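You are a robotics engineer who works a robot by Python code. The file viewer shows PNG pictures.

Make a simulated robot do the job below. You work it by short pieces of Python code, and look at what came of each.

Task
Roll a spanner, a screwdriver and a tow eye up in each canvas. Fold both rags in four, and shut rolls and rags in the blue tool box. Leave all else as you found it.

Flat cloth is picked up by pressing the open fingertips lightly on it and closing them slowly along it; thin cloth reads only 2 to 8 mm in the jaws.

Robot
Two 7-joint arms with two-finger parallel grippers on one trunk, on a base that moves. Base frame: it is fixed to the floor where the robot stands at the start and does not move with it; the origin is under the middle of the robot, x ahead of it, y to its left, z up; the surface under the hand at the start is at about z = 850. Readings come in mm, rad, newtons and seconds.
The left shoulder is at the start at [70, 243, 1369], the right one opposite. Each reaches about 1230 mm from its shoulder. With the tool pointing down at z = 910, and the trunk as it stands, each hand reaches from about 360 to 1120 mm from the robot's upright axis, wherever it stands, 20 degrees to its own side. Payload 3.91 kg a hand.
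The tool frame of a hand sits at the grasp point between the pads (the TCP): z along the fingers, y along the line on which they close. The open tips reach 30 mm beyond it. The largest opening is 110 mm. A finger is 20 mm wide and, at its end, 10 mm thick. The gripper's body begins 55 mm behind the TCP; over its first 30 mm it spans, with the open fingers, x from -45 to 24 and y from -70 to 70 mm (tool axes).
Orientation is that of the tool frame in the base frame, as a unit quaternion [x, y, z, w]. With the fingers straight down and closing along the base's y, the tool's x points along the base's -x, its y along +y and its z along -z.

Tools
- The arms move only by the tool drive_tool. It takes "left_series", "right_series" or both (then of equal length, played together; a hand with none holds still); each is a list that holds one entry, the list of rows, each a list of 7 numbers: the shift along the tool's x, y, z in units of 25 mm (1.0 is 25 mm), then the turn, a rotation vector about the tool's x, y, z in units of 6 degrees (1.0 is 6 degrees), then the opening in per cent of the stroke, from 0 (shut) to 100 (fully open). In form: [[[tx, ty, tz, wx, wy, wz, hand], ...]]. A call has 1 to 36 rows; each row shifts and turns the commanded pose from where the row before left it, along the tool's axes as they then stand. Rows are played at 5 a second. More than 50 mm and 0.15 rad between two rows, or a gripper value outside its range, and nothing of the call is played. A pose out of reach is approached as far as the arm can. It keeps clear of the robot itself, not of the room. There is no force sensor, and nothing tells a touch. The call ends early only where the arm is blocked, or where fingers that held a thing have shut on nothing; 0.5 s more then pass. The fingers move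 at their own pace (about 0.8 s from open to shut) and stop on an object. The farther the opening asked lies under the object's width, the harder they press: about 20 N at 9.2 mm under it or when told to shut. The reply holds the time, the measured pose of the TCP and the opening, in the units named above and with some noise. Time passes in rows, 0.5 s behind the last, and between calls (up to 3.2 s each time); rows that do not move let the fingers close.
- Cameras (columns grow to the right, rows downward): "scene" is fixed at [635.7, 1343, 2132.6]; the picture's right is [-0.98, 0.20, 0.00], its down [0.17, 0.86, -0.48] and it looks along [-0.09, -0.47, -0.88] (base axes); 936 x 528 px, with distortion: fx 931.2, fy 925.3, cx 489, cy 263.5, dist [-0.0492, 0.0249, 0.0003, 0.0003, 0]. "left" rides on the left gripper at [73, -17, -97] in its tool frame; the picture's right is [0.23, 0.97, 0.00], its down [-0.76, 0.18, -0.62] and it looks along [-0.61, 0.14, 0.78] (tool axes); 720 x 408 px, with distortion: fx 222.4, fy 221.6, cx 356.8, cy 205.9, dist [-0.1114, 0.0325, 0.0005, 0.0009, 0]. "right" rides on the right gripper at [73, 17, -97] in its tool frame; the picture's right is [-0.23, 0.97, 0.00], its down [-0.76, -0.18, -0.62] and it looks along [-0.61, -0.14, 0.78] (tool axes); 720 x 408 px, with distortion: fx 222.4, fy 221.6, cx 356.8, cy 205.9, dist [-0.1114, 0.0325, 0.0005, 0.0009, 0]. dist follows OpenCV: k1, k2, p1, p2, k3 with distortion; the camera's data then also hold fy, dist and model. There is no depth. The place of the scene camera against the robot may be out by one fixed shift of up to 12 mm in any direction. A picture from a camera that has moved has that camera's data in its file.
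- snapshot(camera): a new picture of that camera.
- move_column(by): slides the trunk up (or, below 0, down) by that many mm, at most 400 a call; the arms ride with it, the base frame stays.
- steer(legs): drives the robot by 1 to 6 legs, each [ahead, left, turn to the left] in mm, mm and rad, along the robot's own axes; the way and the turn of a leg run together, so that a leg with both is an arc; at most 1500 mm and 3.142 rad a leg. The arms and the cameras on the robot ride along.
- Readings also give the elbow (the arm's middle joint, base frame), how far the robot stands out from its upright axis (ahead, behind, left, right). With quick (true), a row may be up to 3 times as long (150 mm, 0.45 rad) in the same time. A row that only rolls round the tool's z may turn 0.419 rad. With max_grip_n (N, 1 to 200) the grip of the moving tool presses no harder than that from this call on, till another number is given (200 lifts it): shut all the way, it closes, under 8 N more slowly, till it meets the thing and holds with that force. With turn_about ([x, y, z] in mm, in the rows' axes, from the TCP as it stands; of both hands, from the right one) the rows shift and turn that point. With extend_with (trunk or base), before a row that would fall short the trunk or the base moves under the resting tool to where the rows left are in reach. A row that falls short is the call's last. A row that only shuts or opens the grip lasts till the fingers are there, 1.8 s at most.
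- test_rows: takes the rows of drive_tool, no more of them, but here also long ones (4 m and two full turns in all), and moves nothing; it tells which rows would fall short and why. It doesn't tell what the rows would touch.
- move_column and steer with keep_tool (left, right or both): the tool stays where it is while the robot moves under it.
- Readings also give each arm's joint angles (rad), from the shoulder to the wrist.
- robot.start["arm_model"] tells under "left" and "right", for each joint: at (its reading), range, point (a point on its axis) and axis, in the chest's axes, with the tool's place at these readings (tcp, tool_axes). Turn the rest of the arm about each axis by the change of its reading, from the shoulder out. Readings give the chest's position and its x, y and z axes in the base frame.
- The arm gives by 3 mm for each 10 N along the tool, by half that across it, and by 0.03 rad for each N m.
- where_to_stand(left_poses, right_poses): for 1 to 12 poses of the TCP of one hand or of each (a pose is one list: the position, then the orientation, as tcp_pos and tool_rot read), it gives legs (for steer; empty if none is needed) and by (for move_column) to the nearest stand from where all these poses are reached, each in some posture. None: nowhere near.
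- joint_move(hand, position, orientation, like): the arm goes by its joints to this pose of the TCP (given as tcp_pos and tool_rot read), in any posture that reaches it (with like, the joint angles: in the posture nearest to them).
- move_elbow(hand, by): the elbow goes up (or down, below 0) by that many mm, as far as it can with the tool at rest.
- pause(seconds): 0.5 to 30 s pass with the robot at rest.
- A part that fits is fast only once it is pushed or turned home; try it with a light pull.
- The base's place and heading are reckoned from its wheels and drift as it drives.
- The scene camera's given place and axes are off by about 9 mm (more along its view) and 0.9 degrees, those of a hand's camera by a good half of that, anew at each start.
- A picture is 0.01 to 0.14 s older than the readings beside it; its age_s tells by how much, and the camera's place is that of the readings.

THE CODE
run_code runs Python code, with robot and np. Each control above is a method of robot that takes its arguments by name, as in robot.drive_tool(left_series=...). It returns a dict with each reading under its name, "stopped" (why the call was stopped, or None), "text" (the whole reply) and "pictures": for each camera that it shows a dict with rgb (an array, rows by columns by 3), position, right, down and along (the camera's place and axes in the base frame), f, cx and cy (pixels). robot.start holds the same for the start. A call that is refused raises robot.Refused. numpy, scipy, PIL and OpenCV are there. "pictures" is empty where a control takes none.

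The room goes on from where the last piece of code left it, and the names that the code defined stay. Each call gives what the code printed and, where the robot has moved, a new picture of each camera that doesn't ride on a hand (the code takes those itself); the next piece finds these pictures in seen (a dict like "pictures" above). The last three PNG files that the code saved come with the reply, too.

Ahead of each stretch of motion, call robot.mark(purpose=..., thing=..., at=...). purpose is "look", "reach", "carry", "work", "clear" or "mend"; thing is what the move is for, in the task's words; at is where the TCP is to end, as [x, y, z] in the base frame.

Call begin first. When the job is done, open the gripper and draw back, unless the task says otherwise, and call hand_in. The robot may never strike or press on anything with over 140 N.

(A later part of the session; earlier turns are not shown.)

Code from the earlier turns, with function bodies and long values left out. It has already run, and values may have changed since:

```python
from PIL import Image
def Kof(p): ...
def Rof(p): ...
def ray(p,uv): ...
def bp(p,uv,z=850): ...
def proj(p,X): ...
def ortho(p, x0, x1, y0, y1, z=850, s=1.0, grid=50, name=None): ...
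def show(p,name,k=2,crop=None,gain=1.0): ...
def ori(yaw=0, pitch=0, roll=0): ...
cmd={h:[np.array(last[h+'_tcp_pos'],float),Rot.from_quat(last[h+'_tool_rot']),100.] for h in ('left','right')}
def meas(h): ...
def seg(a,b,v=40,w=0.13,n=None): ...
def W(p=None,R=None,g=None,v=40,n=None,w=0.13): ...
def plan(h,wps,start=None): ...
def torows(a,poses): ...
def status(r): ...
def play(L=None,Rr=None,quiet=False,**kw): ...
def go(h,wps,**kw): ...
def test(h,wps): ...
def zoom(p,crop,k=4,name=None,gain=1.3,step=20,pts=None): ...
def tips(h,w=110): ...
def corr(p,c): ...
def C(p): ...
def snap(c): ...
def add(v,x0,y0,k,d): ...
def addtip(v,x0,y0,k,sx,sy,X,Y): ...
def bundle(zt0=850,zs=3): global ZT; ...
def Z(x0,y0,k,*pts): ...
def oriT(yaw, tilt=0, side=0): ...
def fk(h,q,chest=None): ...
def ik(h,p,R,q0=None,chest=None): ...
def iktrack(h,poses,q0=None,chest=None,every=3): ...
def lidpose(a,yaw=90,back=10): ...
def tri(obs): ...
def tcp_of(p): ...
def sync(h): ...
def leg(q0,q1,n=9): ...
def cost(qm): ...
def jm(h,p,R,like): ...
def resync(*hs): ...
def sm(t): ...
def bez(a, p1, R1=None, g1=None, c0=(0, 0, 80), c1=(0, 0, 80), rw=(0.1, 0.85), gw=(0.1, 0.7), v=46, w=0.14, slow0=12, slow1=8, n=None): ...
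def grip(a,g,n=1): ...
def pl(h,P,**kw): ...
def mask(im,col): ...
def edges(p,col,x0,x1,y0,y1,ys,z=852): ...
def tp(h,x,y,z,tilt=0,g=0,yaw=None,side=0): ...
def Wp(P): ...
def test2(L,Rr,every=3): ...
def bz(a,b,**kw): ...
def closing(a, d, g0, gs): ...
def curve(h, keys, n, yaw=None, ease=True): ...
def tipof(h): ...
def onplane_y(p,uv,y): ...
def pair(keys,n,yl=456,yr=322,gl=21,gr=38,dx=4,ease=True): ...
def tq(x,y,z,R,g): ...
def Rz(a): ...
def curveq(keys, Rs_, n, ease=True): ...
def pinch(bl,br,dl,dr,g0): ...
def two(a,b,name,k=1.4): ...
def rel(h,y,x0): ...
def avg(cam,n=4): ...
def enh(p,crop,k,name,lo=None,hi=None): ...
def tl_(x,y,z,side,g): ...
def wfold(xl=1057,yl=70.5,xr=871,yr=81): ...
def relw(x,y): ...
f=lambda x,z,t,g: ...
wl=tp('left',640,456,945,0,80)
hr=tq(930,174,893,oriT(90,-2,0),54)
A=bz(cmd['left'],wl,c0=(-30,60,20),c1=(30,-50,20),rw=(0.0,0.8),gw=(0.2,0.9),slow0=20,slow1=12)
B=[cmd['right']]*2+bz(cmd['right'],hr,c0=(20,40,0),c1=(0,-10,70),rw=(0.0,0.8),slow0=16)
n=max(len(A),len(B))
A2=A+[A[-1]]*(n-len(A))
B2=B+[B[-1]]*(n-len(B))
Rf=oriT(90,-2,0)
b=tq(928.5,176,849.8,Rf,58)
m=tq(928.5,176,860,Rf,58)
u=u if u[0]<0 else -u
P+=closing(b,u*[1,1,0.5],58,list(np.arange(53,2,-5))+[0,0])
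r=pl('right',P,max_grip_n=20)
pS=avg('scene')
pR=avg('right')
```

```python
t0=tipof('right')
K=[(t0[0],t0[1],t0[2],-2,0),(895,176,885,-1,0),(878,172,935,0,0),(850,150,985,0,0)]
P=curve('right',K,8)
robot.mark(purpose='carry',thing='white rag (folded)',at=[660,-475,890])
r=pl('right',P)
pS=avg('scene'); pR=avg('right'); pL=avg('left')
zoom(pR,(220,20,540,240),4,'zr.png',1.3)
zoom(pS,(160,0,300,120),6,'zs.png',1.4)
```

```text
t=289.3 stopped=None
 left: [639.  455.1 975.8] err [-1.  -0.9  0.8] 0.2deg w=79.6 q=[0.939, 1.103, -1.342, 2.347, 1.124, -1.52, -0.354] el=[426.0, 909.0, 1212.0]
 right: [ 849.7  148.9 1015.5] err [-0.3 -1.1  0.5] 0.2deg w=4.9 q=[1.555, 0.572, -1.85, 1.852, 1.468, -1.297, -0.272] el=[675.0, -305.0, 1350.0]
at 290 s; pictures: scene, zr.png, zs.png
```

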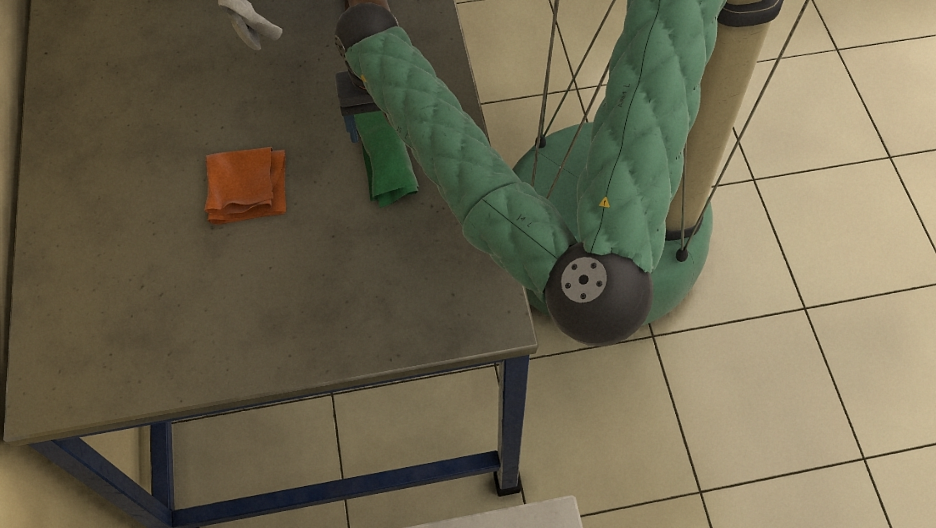

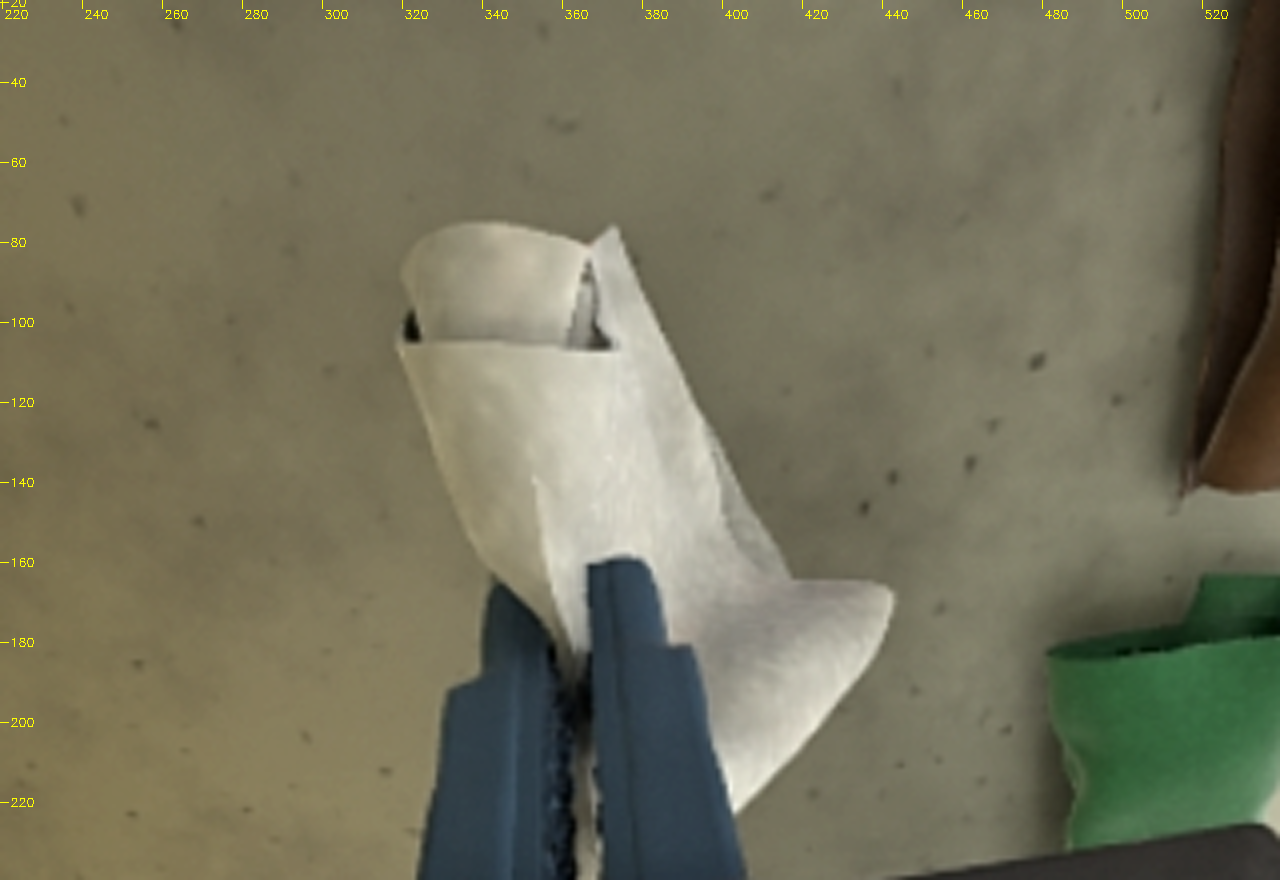

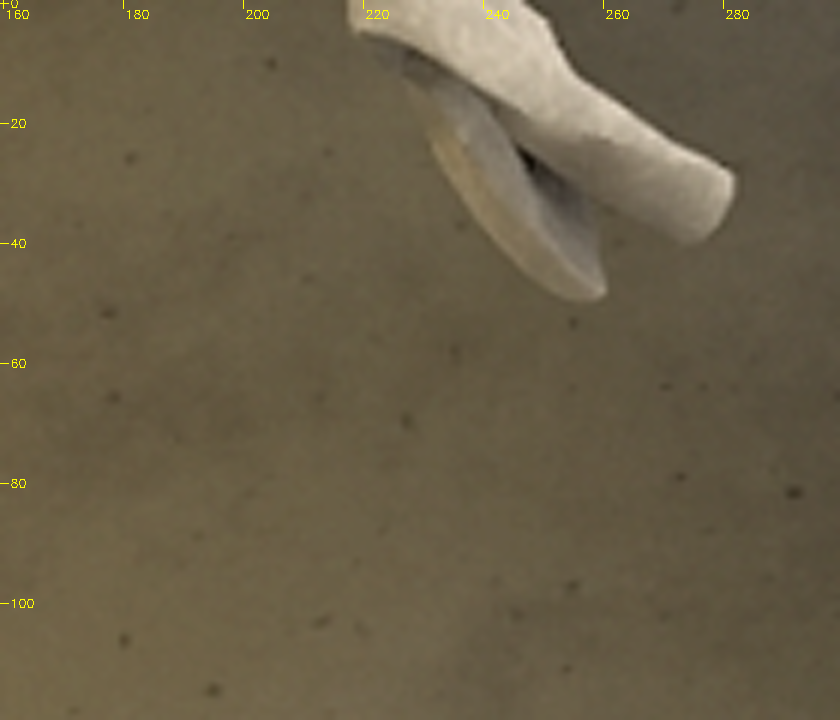

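```python
for z in (860,875,890): print(bp(pS,(259,48),z))
t0=tipof('right')
K=[(t0[0],t0[1],t0[2],0,0),(785,55,1068,0,0),(715,-90,1098,0,0),(660,-250,1092,0,0),(622,-400,1060,0,0),(612,-476,990,0,0)]
P=curve('right',K,22)
print(max(np.linalg.norm(a[0]-b[0]) for a,b in zip([cmd['right']]+P,P)))
r=robot.test_rows(right_series=[torows(cmd['right'],P)]); print(r['text'])
if 'every row' in r['text']:
    robot.mark(purpose='carry',thing='white rag (folded)',at=[660,-478,890])
    r=pl('right',P)
    pR=avg('right')
    show(pR,'r.png',2,gain=1.5)
    a=ortho(pR,500,900,-640,-200,z=966,s=1.6,grid=50)
    b=ortho(pR,500,900,-640,-200,z=852,s=1.6,grid=50)
    Image.fromarray(np.clip(np.hstack([a,b])*1.6,0,255).astype(np.uint8)).save('o.png')
```

```text
[[830.  159.6 860. ]]
[[827.8 173.7 875. ]]
[[825.5 187.8 890. ]]
46.254837066884015
every row is in reach
t=295.4 stopped=None
 left: [639.2 453.1 976.1] err [-0.8 -2.9  1.1] 0.3deg w=79.6 q=[0.939, 1.103, -1.346, 2.335, 1.126, -1.515, -0.363] el=[426.0, 908.0, 1212.0]
 right: [ 611.7 -476.9 1020. ] err [-0.3 -0.9  0. ] 0.2deg w=4.9 q=[1.66, 1.759, -1.96, 2.032, 1.415, -1.307, -1.274] el=[135.0, -581.0, 1349.0]
at 296 s; pictures: scene, r.png, o.png
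```

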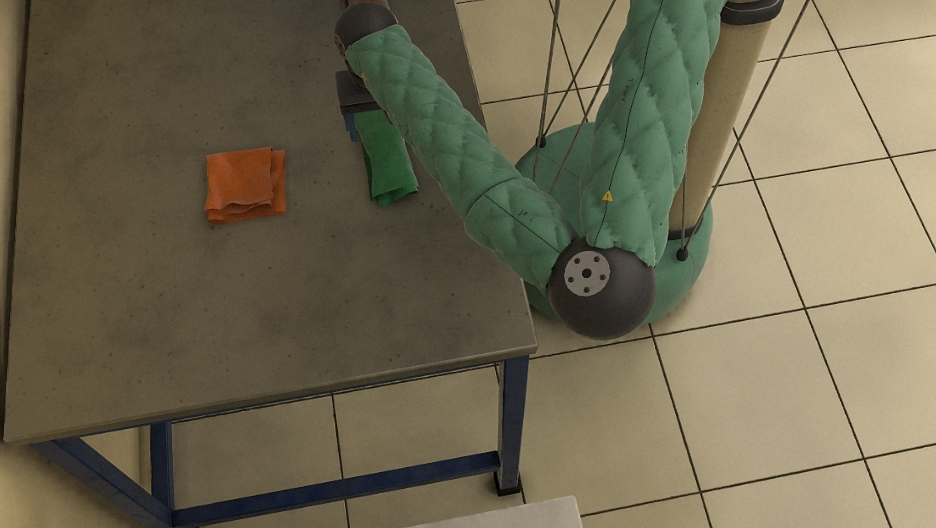

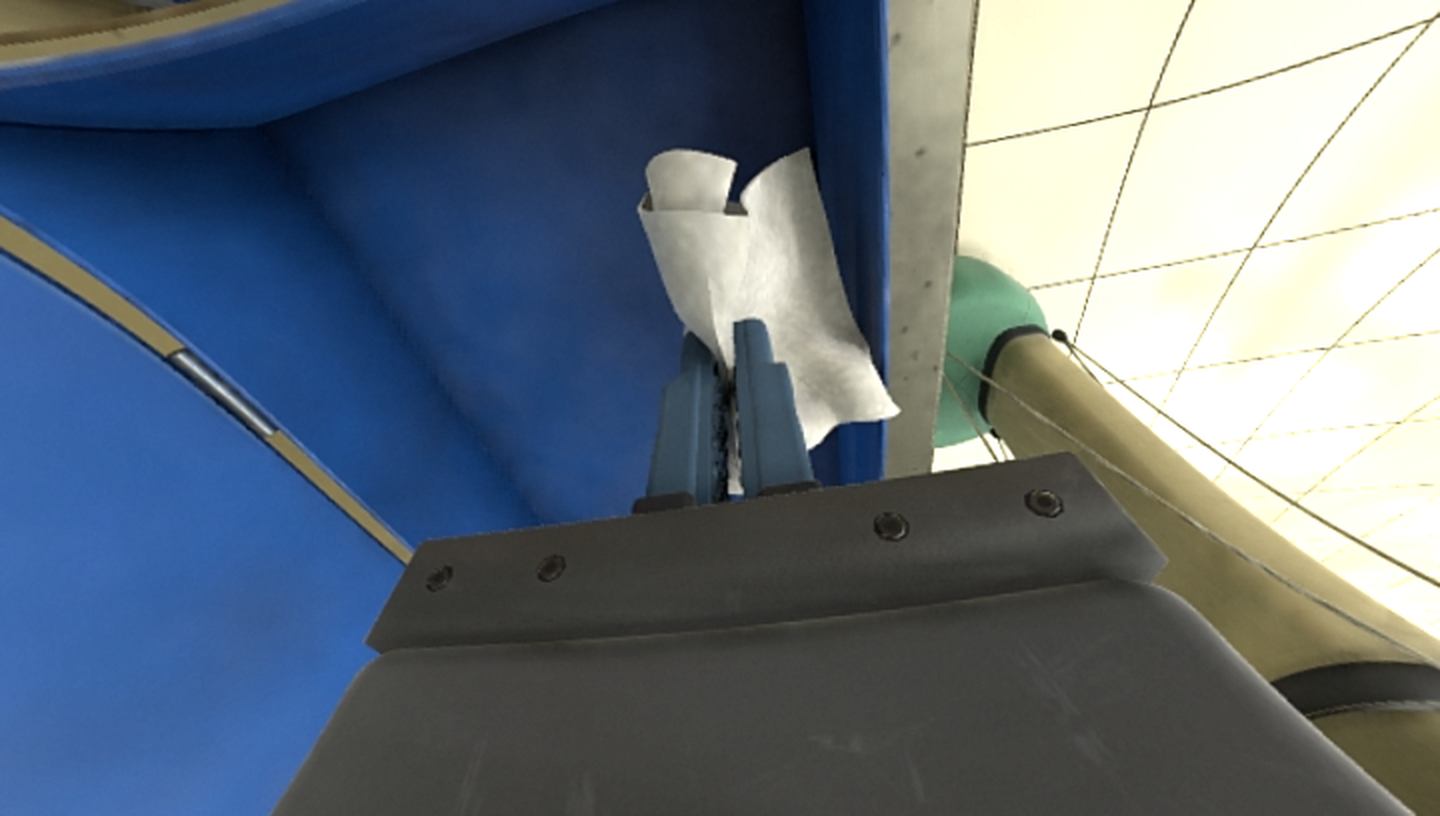

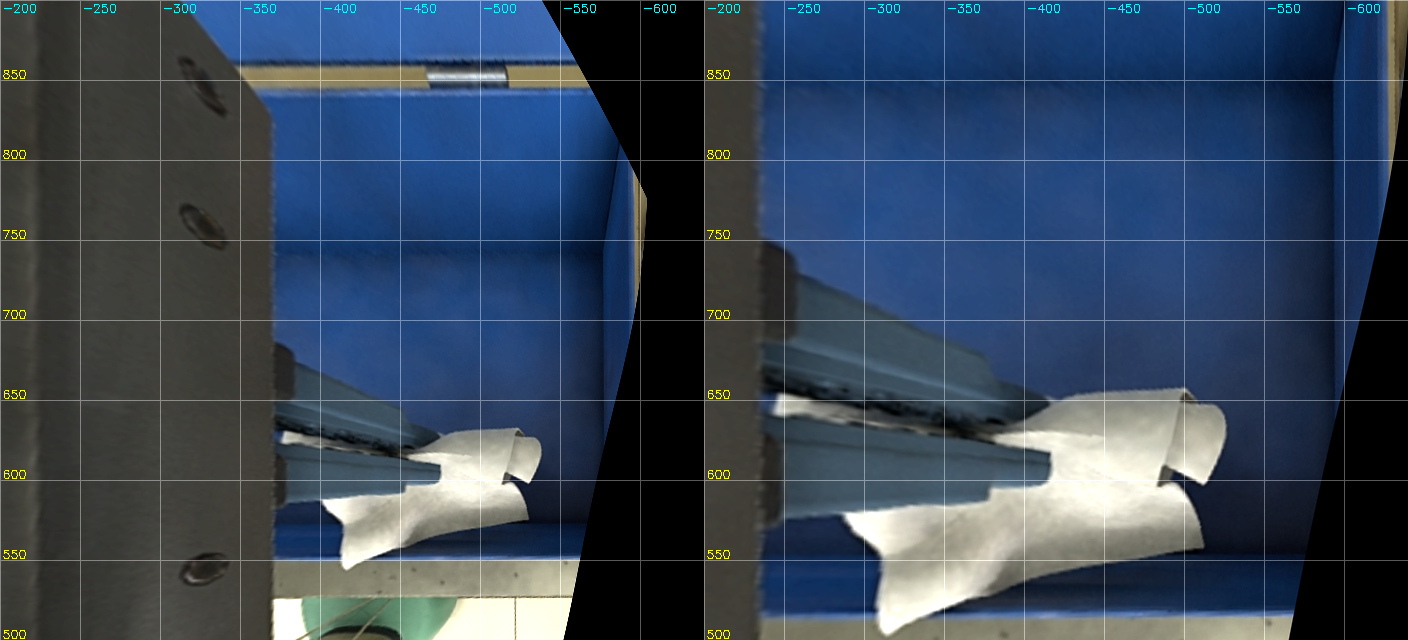

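```python
pR0=pR
K=[(612,-476,990,0,0),(622,-478,962,0,0),(636,-479,934,0,0),(654,-480,906,0,0),(668,-480,884,0,0)]
P=curve('right',K,10)
r=pl('right',P)
pR=avg('right')
show(pR,'r.png',2,gain=1.7)
a=ortho(pR0,500,900,-640,-300,z=856,s=2,grid=20)
b=ortho(pR,500,900,-640,-300,z=856,s=2,grid=20)
Image.fromarray(np.clip(np.hstack([a,b])*2.0,0,255).astype(np.uint8)).save('o.png')
print(pR0['position'],pR['position'])
```

```text
t=297.9 stopped=None
 left: [639.1 453.1 976.2] err [-0.9 -2.9  1.2] 0.3deg w=79.6 q=[0.939, 1.103, -1.346, 2.339, 1.126, -1.515, -0.361] el=[426.0, 909.0, 1213.0]
 right: [ 668.2 -480.4  913.8] err [ 0.2 -0.4 -0.2] 0.3deg w=4.9 q=[1.527, 1.566, -2.042, 1.85, 1.414, -1.075, -1.246] el=[236.0, -584.0, 1350.0]
[ 598.9 -554.8 1120.1] [ 655.6 -558.4 1013.7]
at 298 s; pictures: scene, r.png, o.png
```

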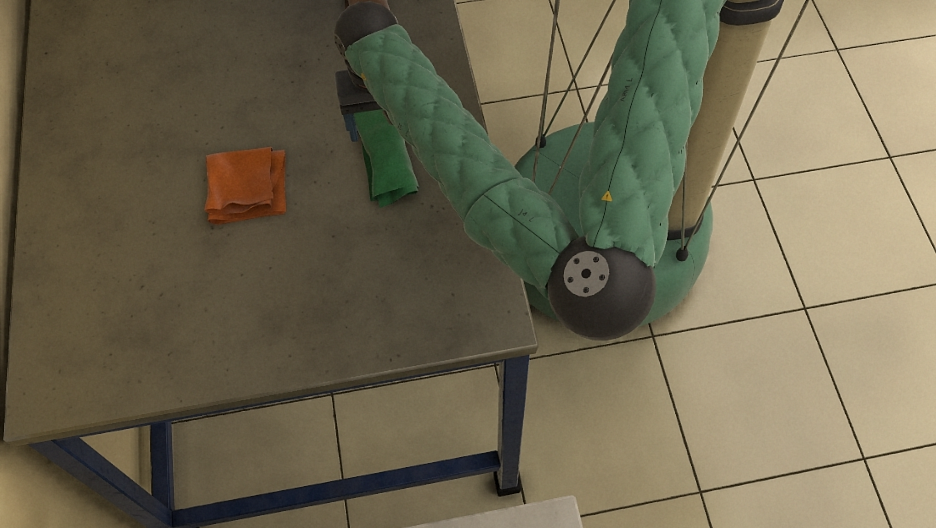

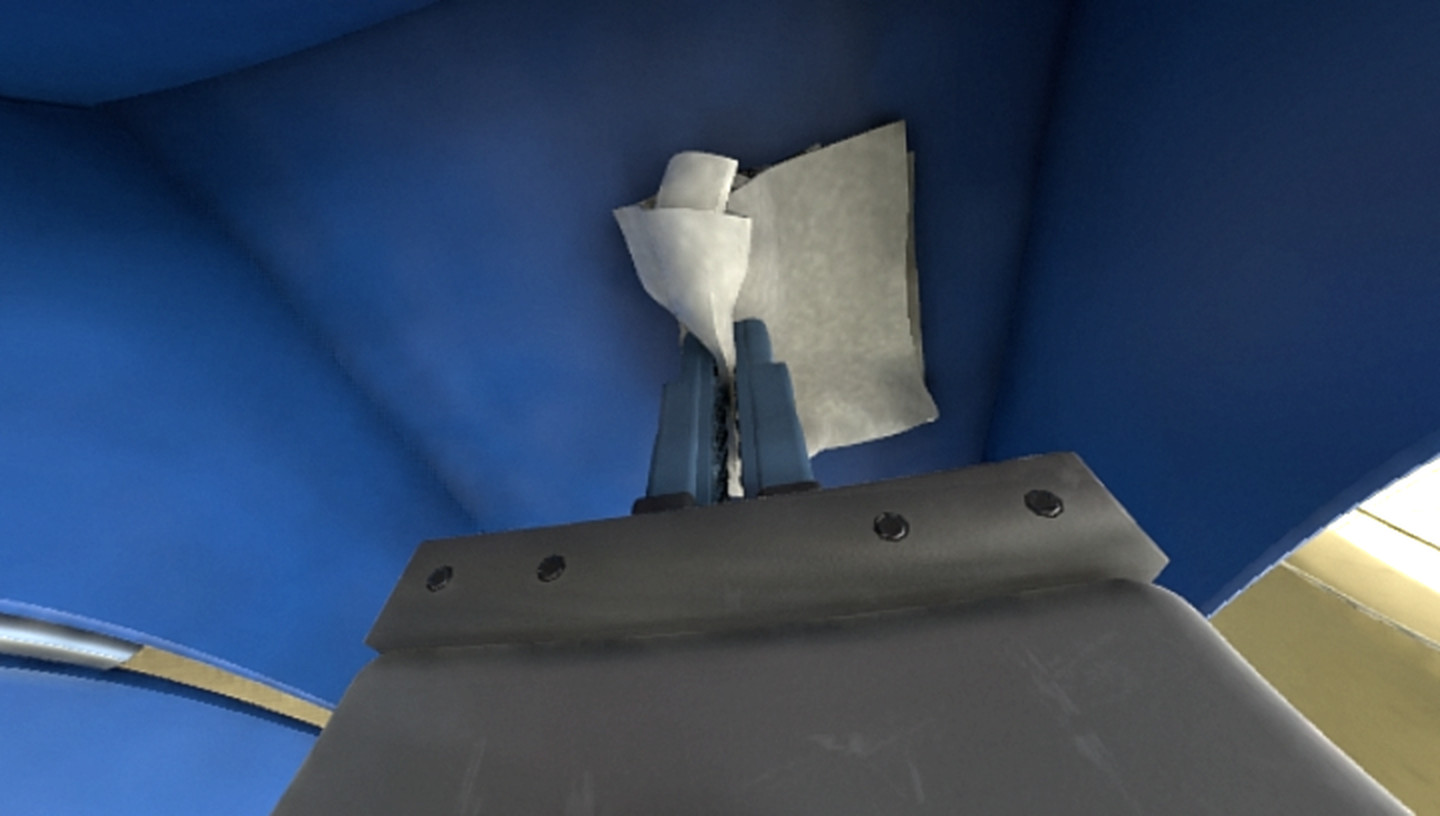

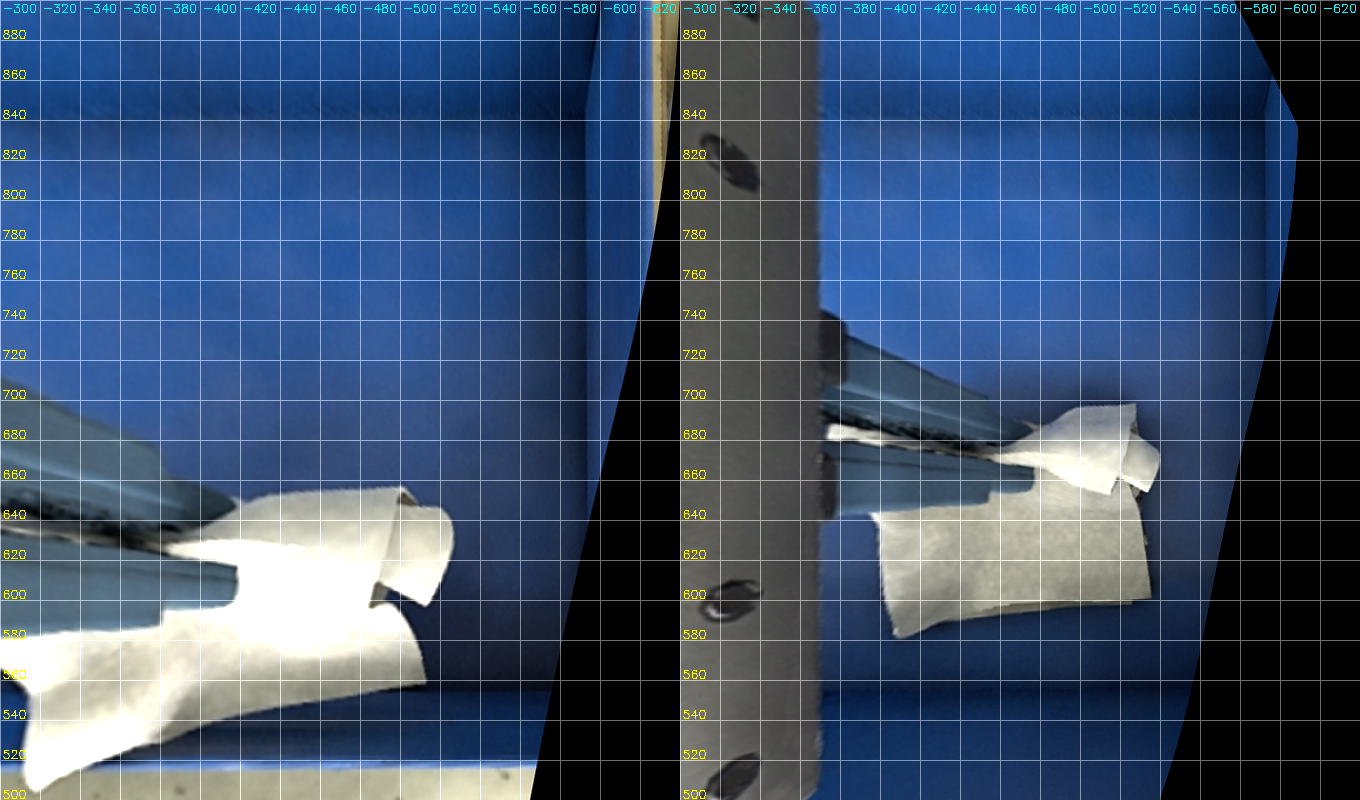

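```python
pR=avg('right',12)
zoom(pR,(290,45,490,245),6,'zr.png',1.7)
zoom(pR,(340,50,440,110),12,'zr2.png',2.4)
```

```text
at 298 s; pictures: zr.png, zr2.png
```

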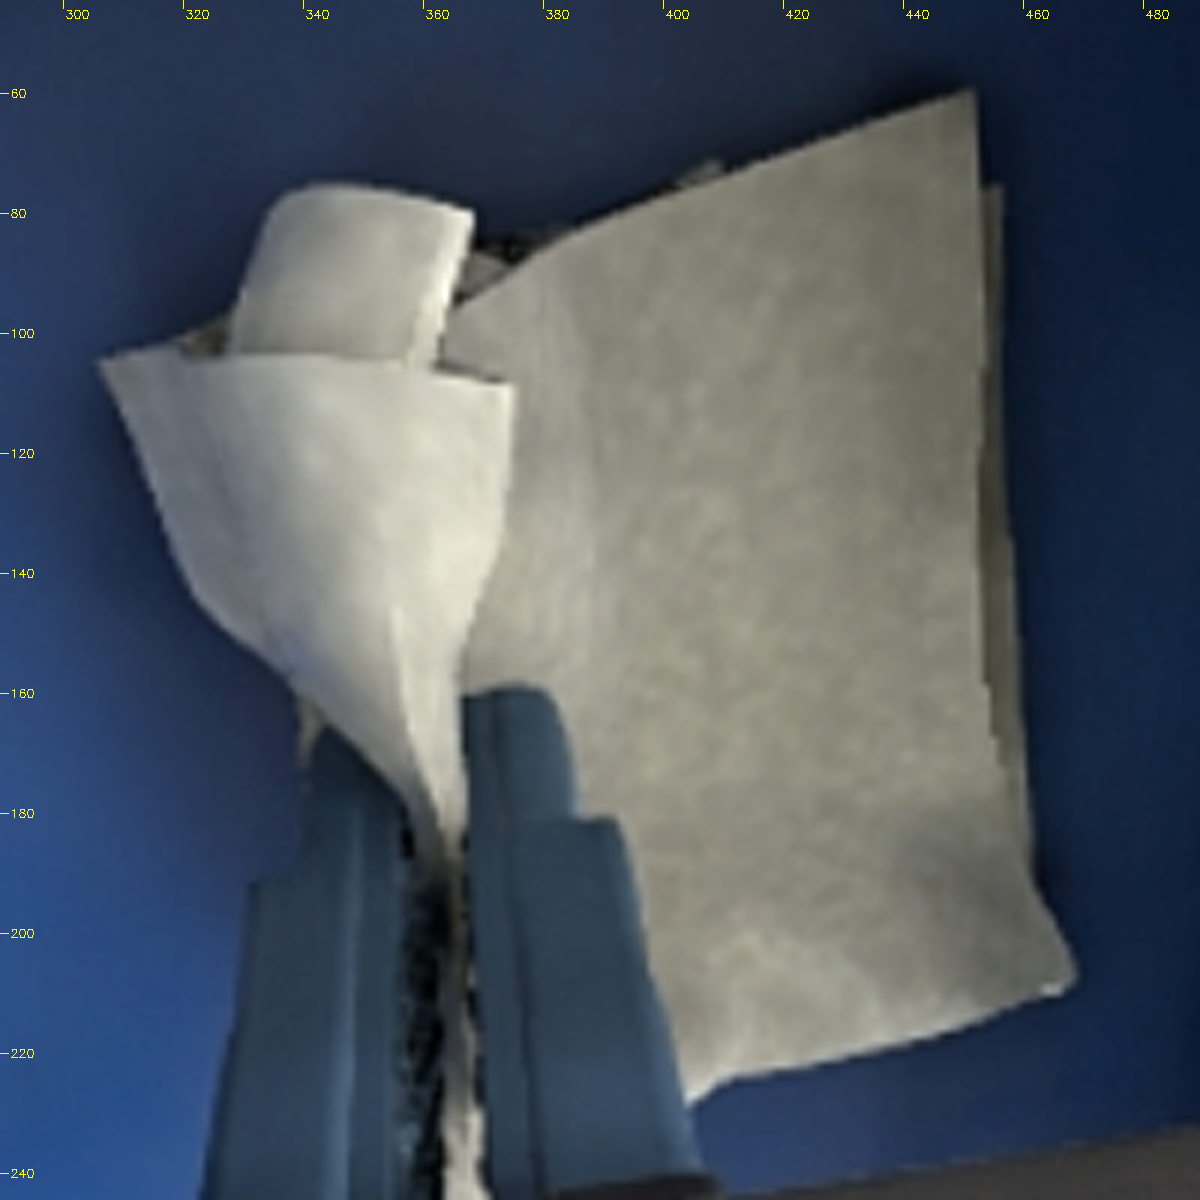

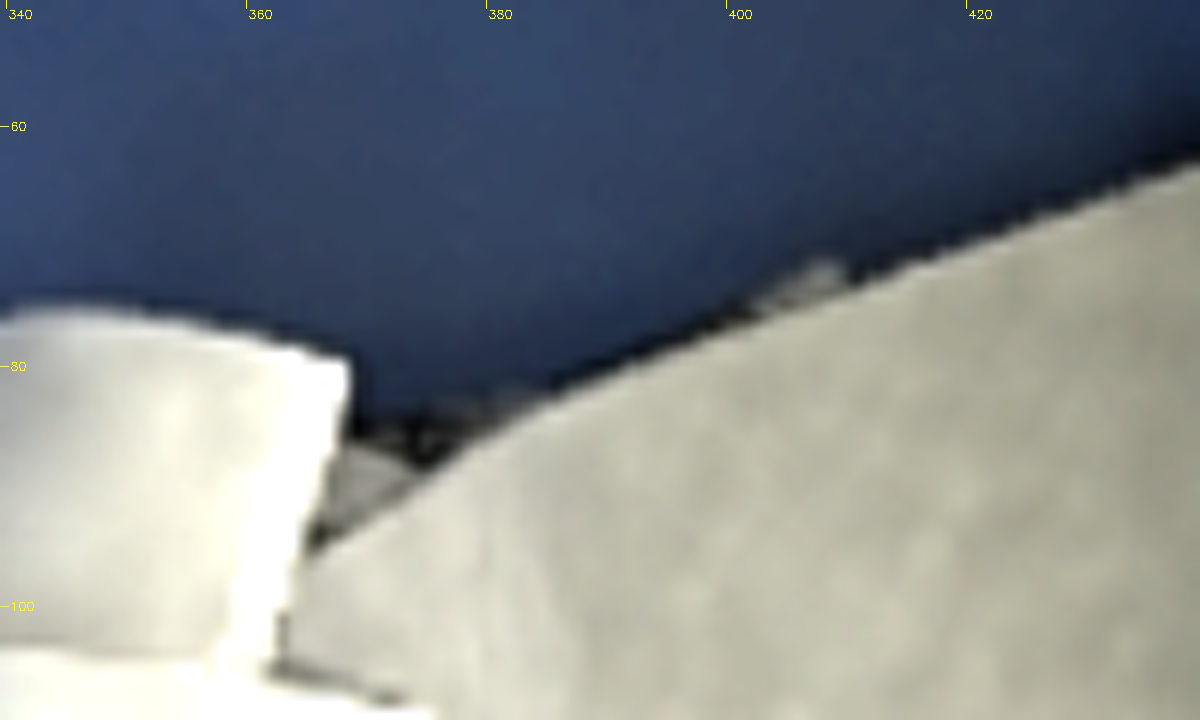

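```python
K=[(668,-480,884,0,0),(682,-480,881,0,0),(693,-480,875,0,0),(697,-480,868,0,0)]
P=curve('right',K,5)
r=pl('right',P)
pR=avg('right',8)
zoom(pR,(270,35,500,245),5,'zr.png',1.7)
b=ortho(pR,560,800,-600,-360,z=859,s=3,grid=20)
Image.fromarray(np.clip(b*1.7,0,255).astype(np.uint8)).save('o.png')
```

```text
t=299.2 stopped=None
 left: [639.1 453.1 976.2] err [-0.9 -2.9  1.2] 0.3deg w=79.6 q=[0.939, 1.103, -1.346, 2.339, 1.126, -1.515, -0.361] el=[426.0, 909.0, 1213.0]
 right: [ 697.  -480.3  897.3] err [ 0.  -0.3 -0.7] 0.3deg w=4.9 q=[1.499, 1.499, -2.039, 1.784, 1.438, -1.044, -1.25] el=[272.0, -580.0, 1347.0]
at 299 s; pictures: scene, zr.png, o.png
```

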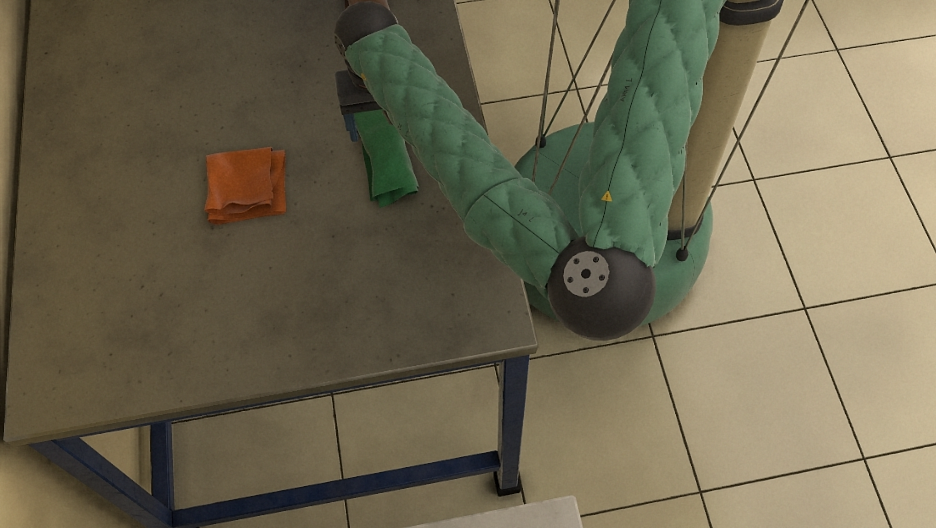

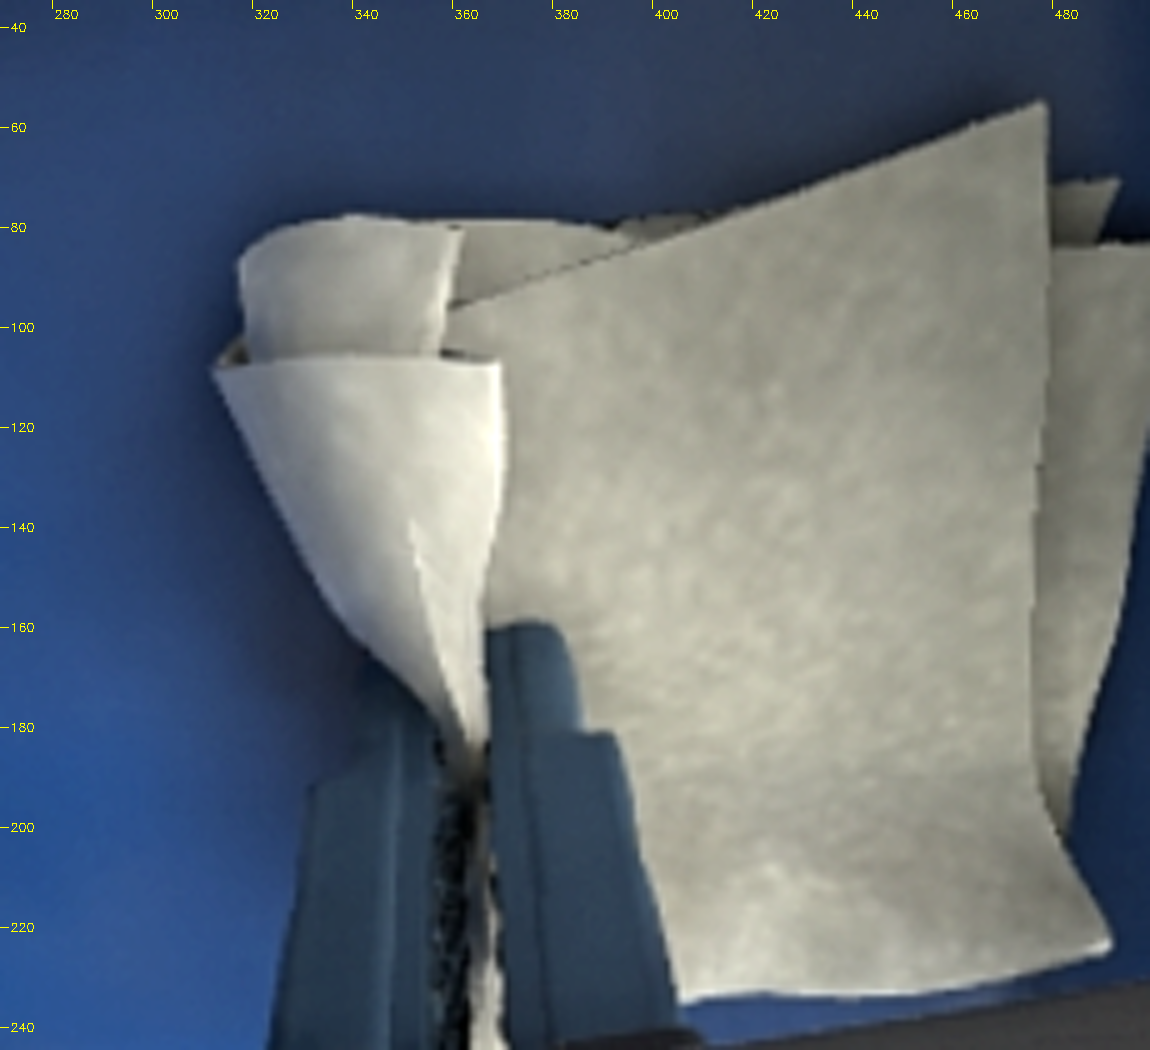

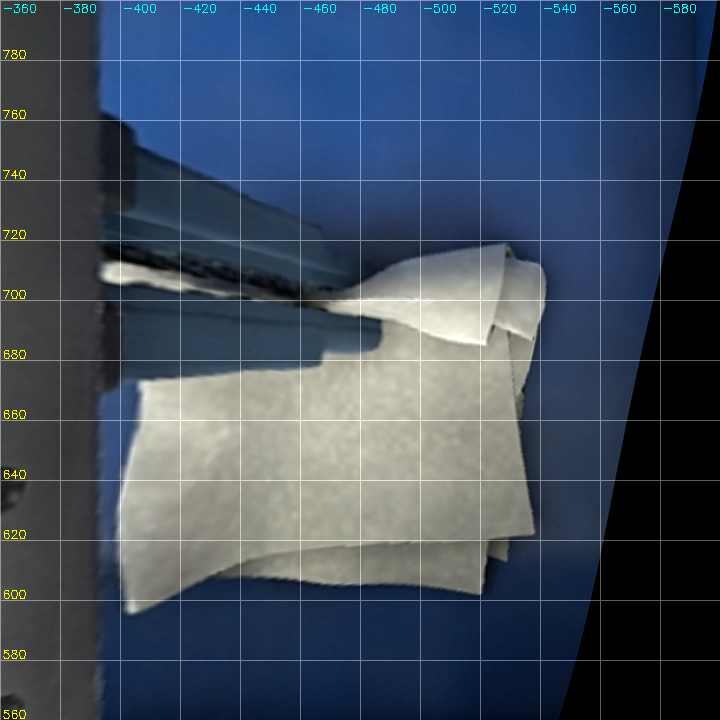

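```python
b=tp('right',697,-480,866,0,0)
P=[[b[0]+np.array([max(0,g-5)/2,0,0]),b[1],g/1.1] for g in (14,26,38,50,58)]
P+=curve('right',[(723.5,-480,866,0,58),(727,-480,890,0,58),(729,-472,930,0,58)],5)
robot.mark(purpose='clear',thing='white rag (folded)',at=[float(v) for v in P[-1][0]])
r=pl('right',P)
pR=avg('right',8)
zoom(pR,(270,35,520,245),5,'zr.png',1.7)
b=ortho(pR,560,800,-600,-360,z=861,s=3,grid=20)
Image.fromarray(np.clip(b*1.7,0,255).astype(np.uint8)).save('o.png')
```

```text
t=301.7 stopped=None
 left: [639.1 453.2 976.2] err [-0.9 -2.8  1.2] 0.3deg w=79.6 q=[0.941, 1.103, -1.344, 2.339, 1.126, -1.517, -0.36] el=[426.0, 909.0, 1212.0]
 right: [ 729.2 -473.1  960.4] err [ 0.2 -1.1  0.4] 0.2deg w=58.1 q=[1.634, 1.496, -2.047, 1.794, 1.478, -1.155, -1.253] el=[275.0, -580.0, 1356.0]
at 302 s; pictures: scene, zr.png, o.png
```

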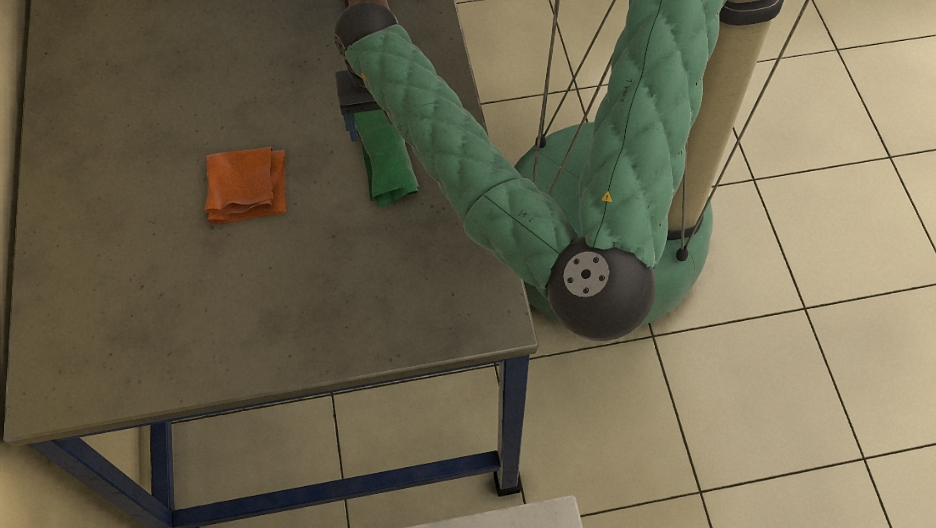

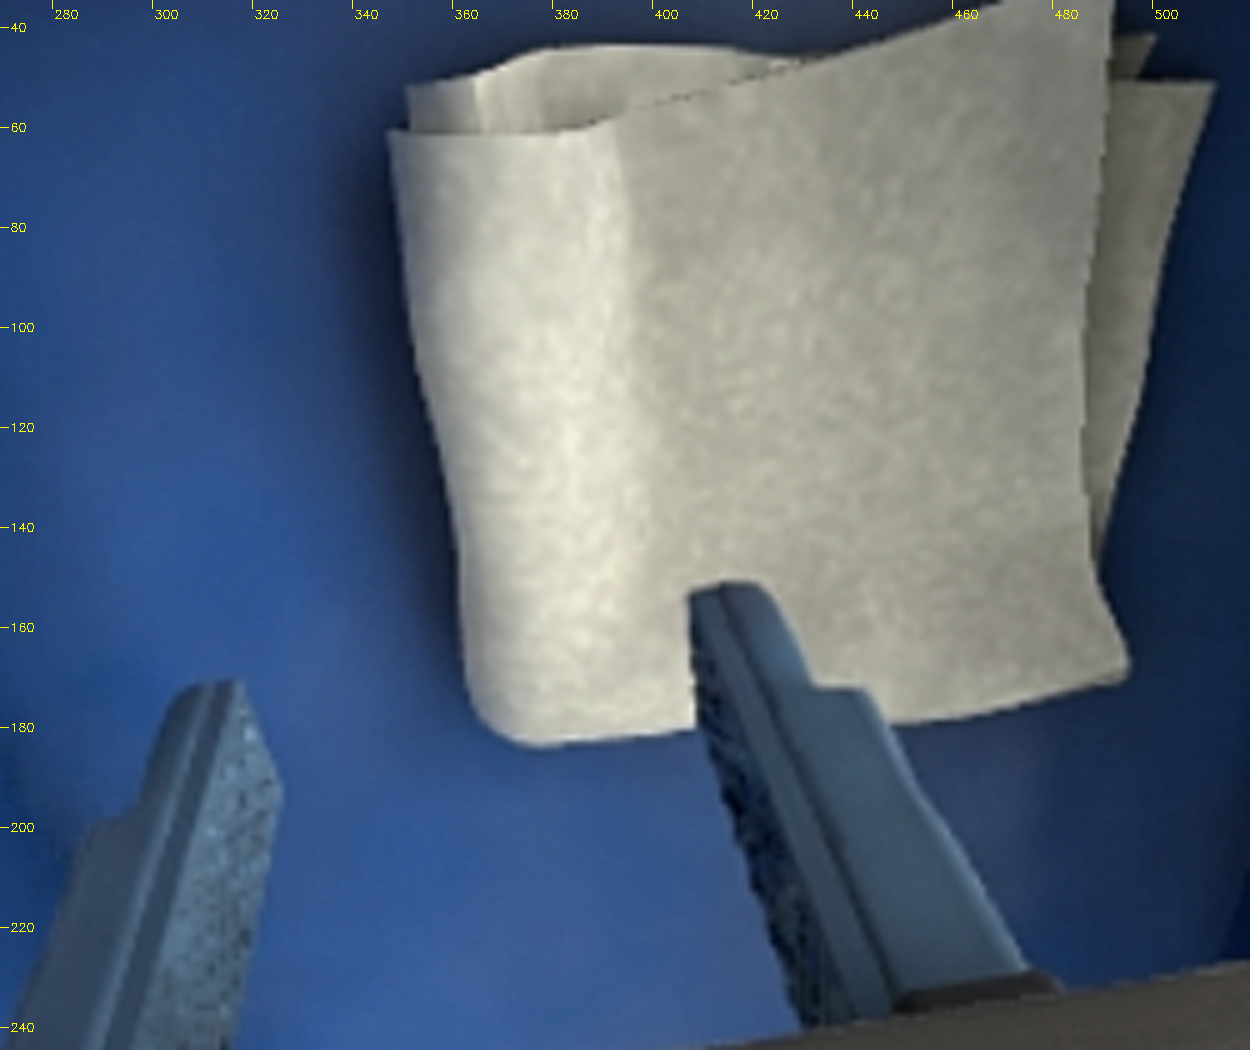

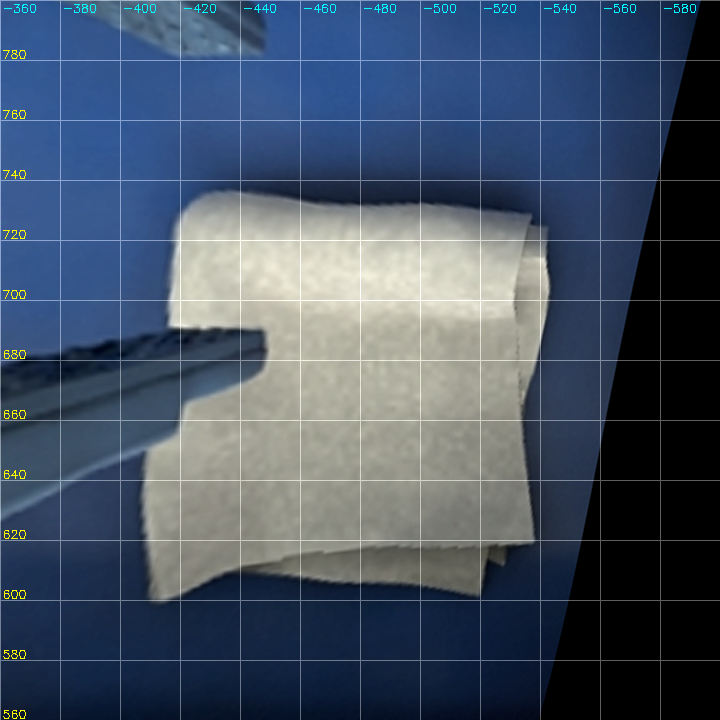

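```python
hr=tq(877,405,895,oriT(0,0,2),58)
R9=oriT(90,0,0)
K=[(729,-472,930,58),(722,-400,1000,58),(712,-200,1030,58),(735,20,1022,58),(815,250,985,58),(868,380,935,58),(877,405,895,58)]
P=curveq(K,[R9,oriT(86),oriT(66),oriT(42),oriT(16),oriT(2,0,2),hr[1]],26)
print(max(np.linalg.norm(a[0]-b[0]) for a,b in zip([cmd['right']]+P,P)))
r=robot.test_rows(right_series=[torows(cmd['right'],P)]); print(r['text'])
if 'every row' in r['text']:
    robot.mark(purpose='reach',thing='orange rag (folded)',at=[float(v) for v in hr[0]])
    r=pl('right',P)
    pS=avg('scene'); pR=avg('right')
    zoom(pR,(220,20,540,240),4,'zr.png',1.5)
    a=ortho(pS,780,980,330,540,z=860,s=3,grid=20)
    b=ortho(pR,780,980,330,540,z=860,s=3,grid=20)
    Image.fromarray(np.clip(np.hstack([a,b])*1.4,0,255).astype(np.uint8)).save('o.png')
```

```text
49.0228665082601
every row is in reach
t=308.0 stopped=None
 left: [639.2 455.4 975.7] err [-0.8 -0.6  0.7] 0.2deg w=79.6 q=[0.946, 1.1, -1.349, 2.349, 1.122, -1.524, -0.347] el=[428.0, 908.0, 1212.0]
 right: [876.1 403.5 925.8] err [-0.9 -0.5  0.8] 0.4deg w=58.1 q=[1.412, 0.11, -1.831, 1.436, 1.44, -1.241, 1.365] el=[733.0, -66.0, 1273.0]
at 308 s; pictures: scene, zr.png, o.png
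```

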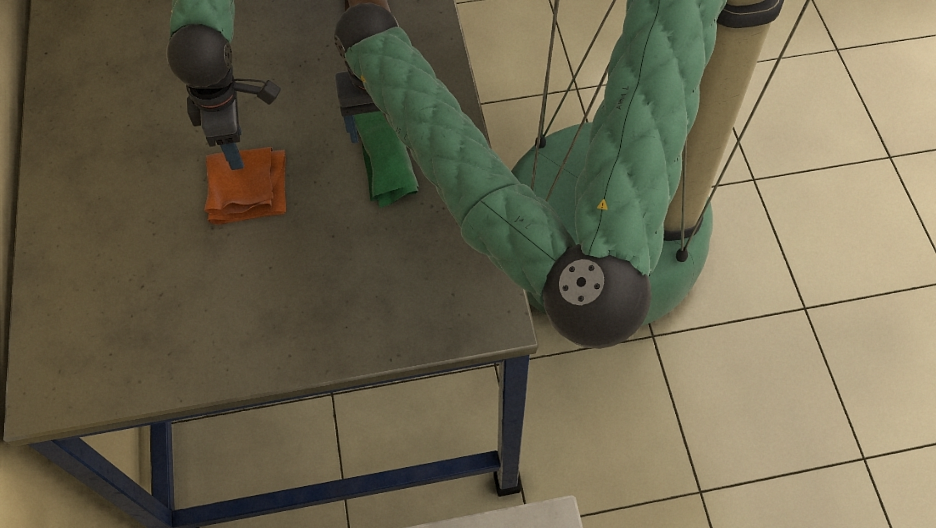

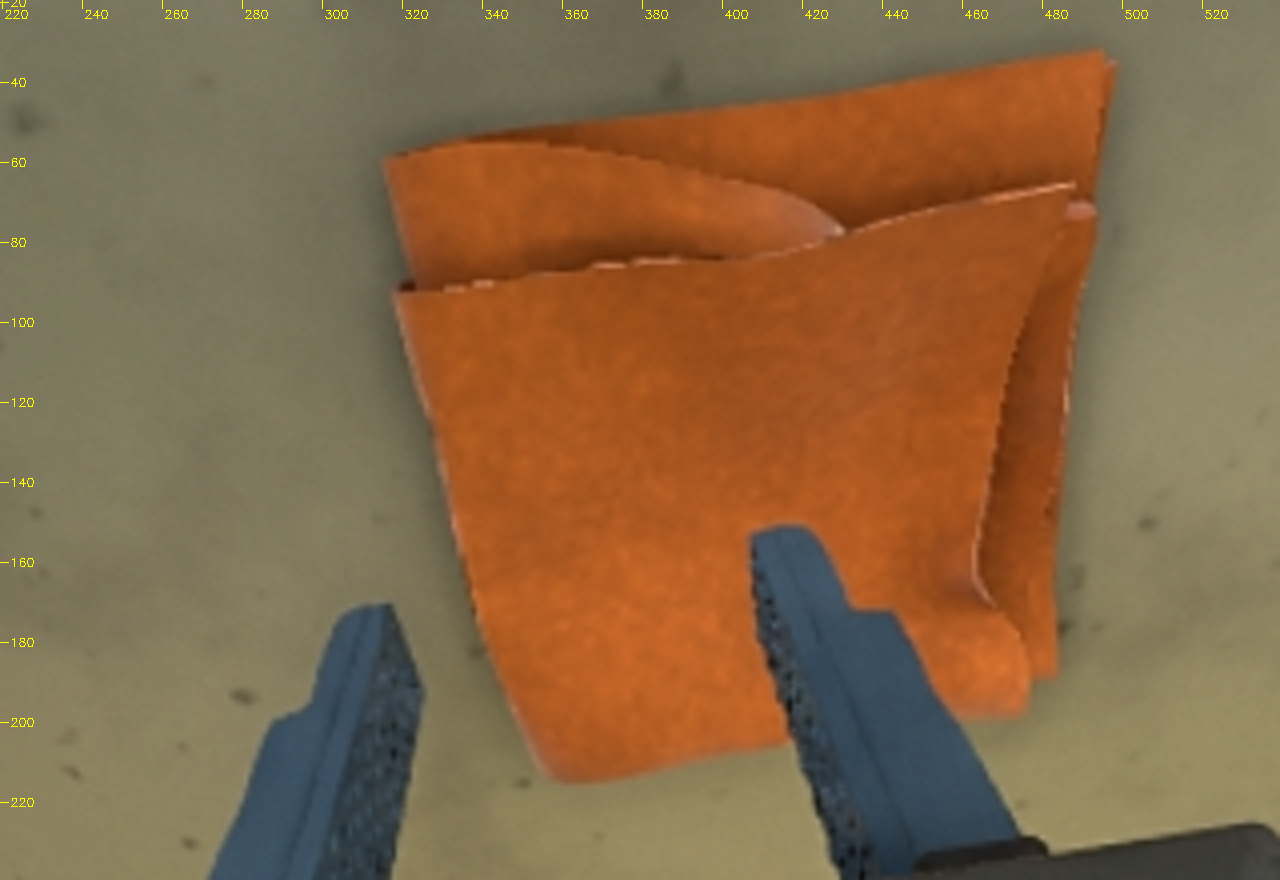

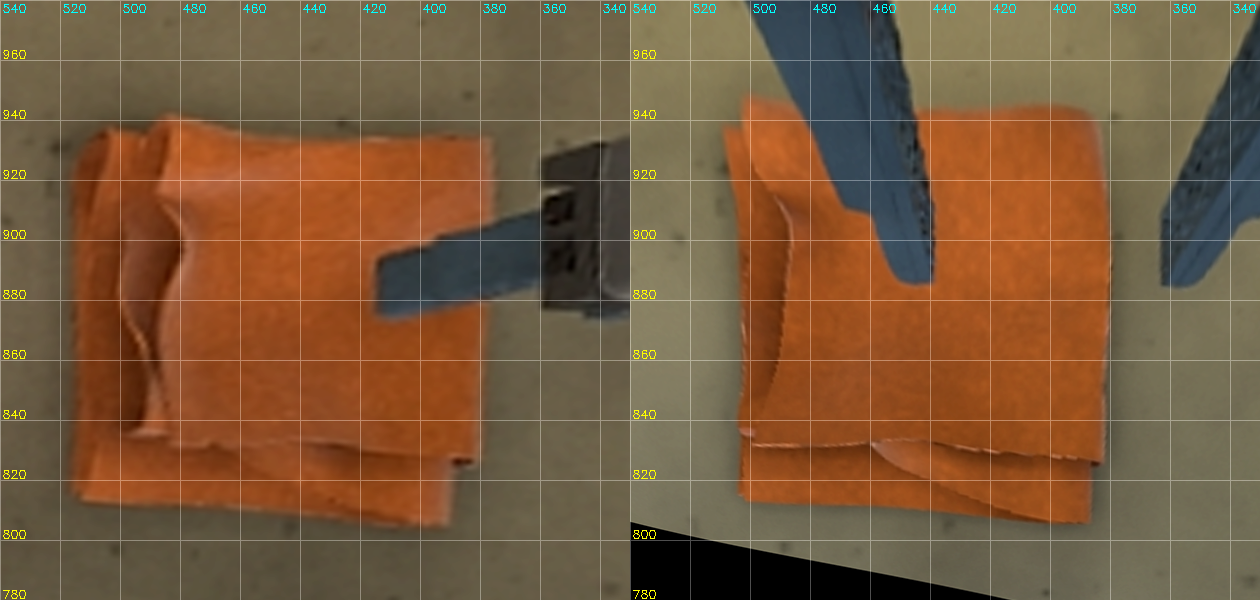

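```python
Rf=oriT(0,0,2)
b=tq(877,405,849.8,Rf,58); m=tq(877,405,860,Rf,58)
P=seg(cmd['right'],m,n=3)+seg(m,b,n=2)+[b]
P+=closing(b,(0,1,0.017),58,list(np.arange(53,2,-5))+[0,0])
robot.mark(purpose='reach',thing='orange rag (folded)',at=[float(v) for v in P[-1][0]])
r=pl('right',P,max_grip_n=20)
pS=avg('scene'); pR=avg('right')
zoom(pR,(220,20,540,240),4,'zr.png',1.5)
zoom(pS,(180,120,310,240),6,'zs.png',1.5)
```

```text
t=312.0 stopped=None
 left: [639.1 455.2 975.7] err [-0.9 -0.8  0.7] 0.2deg w=79.6 q=[0.944, 1.1, -1.349, 2.347, 1.122, -1.522, -0.347] el=[428.0, 907.0, 1213.0]
 right: [876.  432.4 883.8] err [-1.  -0.6  3.5] 0.3deg w=4.1 q=[1.365, 0.044, -1.855, 1.342, 1.424, -1.201, 1.353] el=[728.0, -30.0, 1248.0]
at 312 s; pictures: scene, zr.png, zs.png
```

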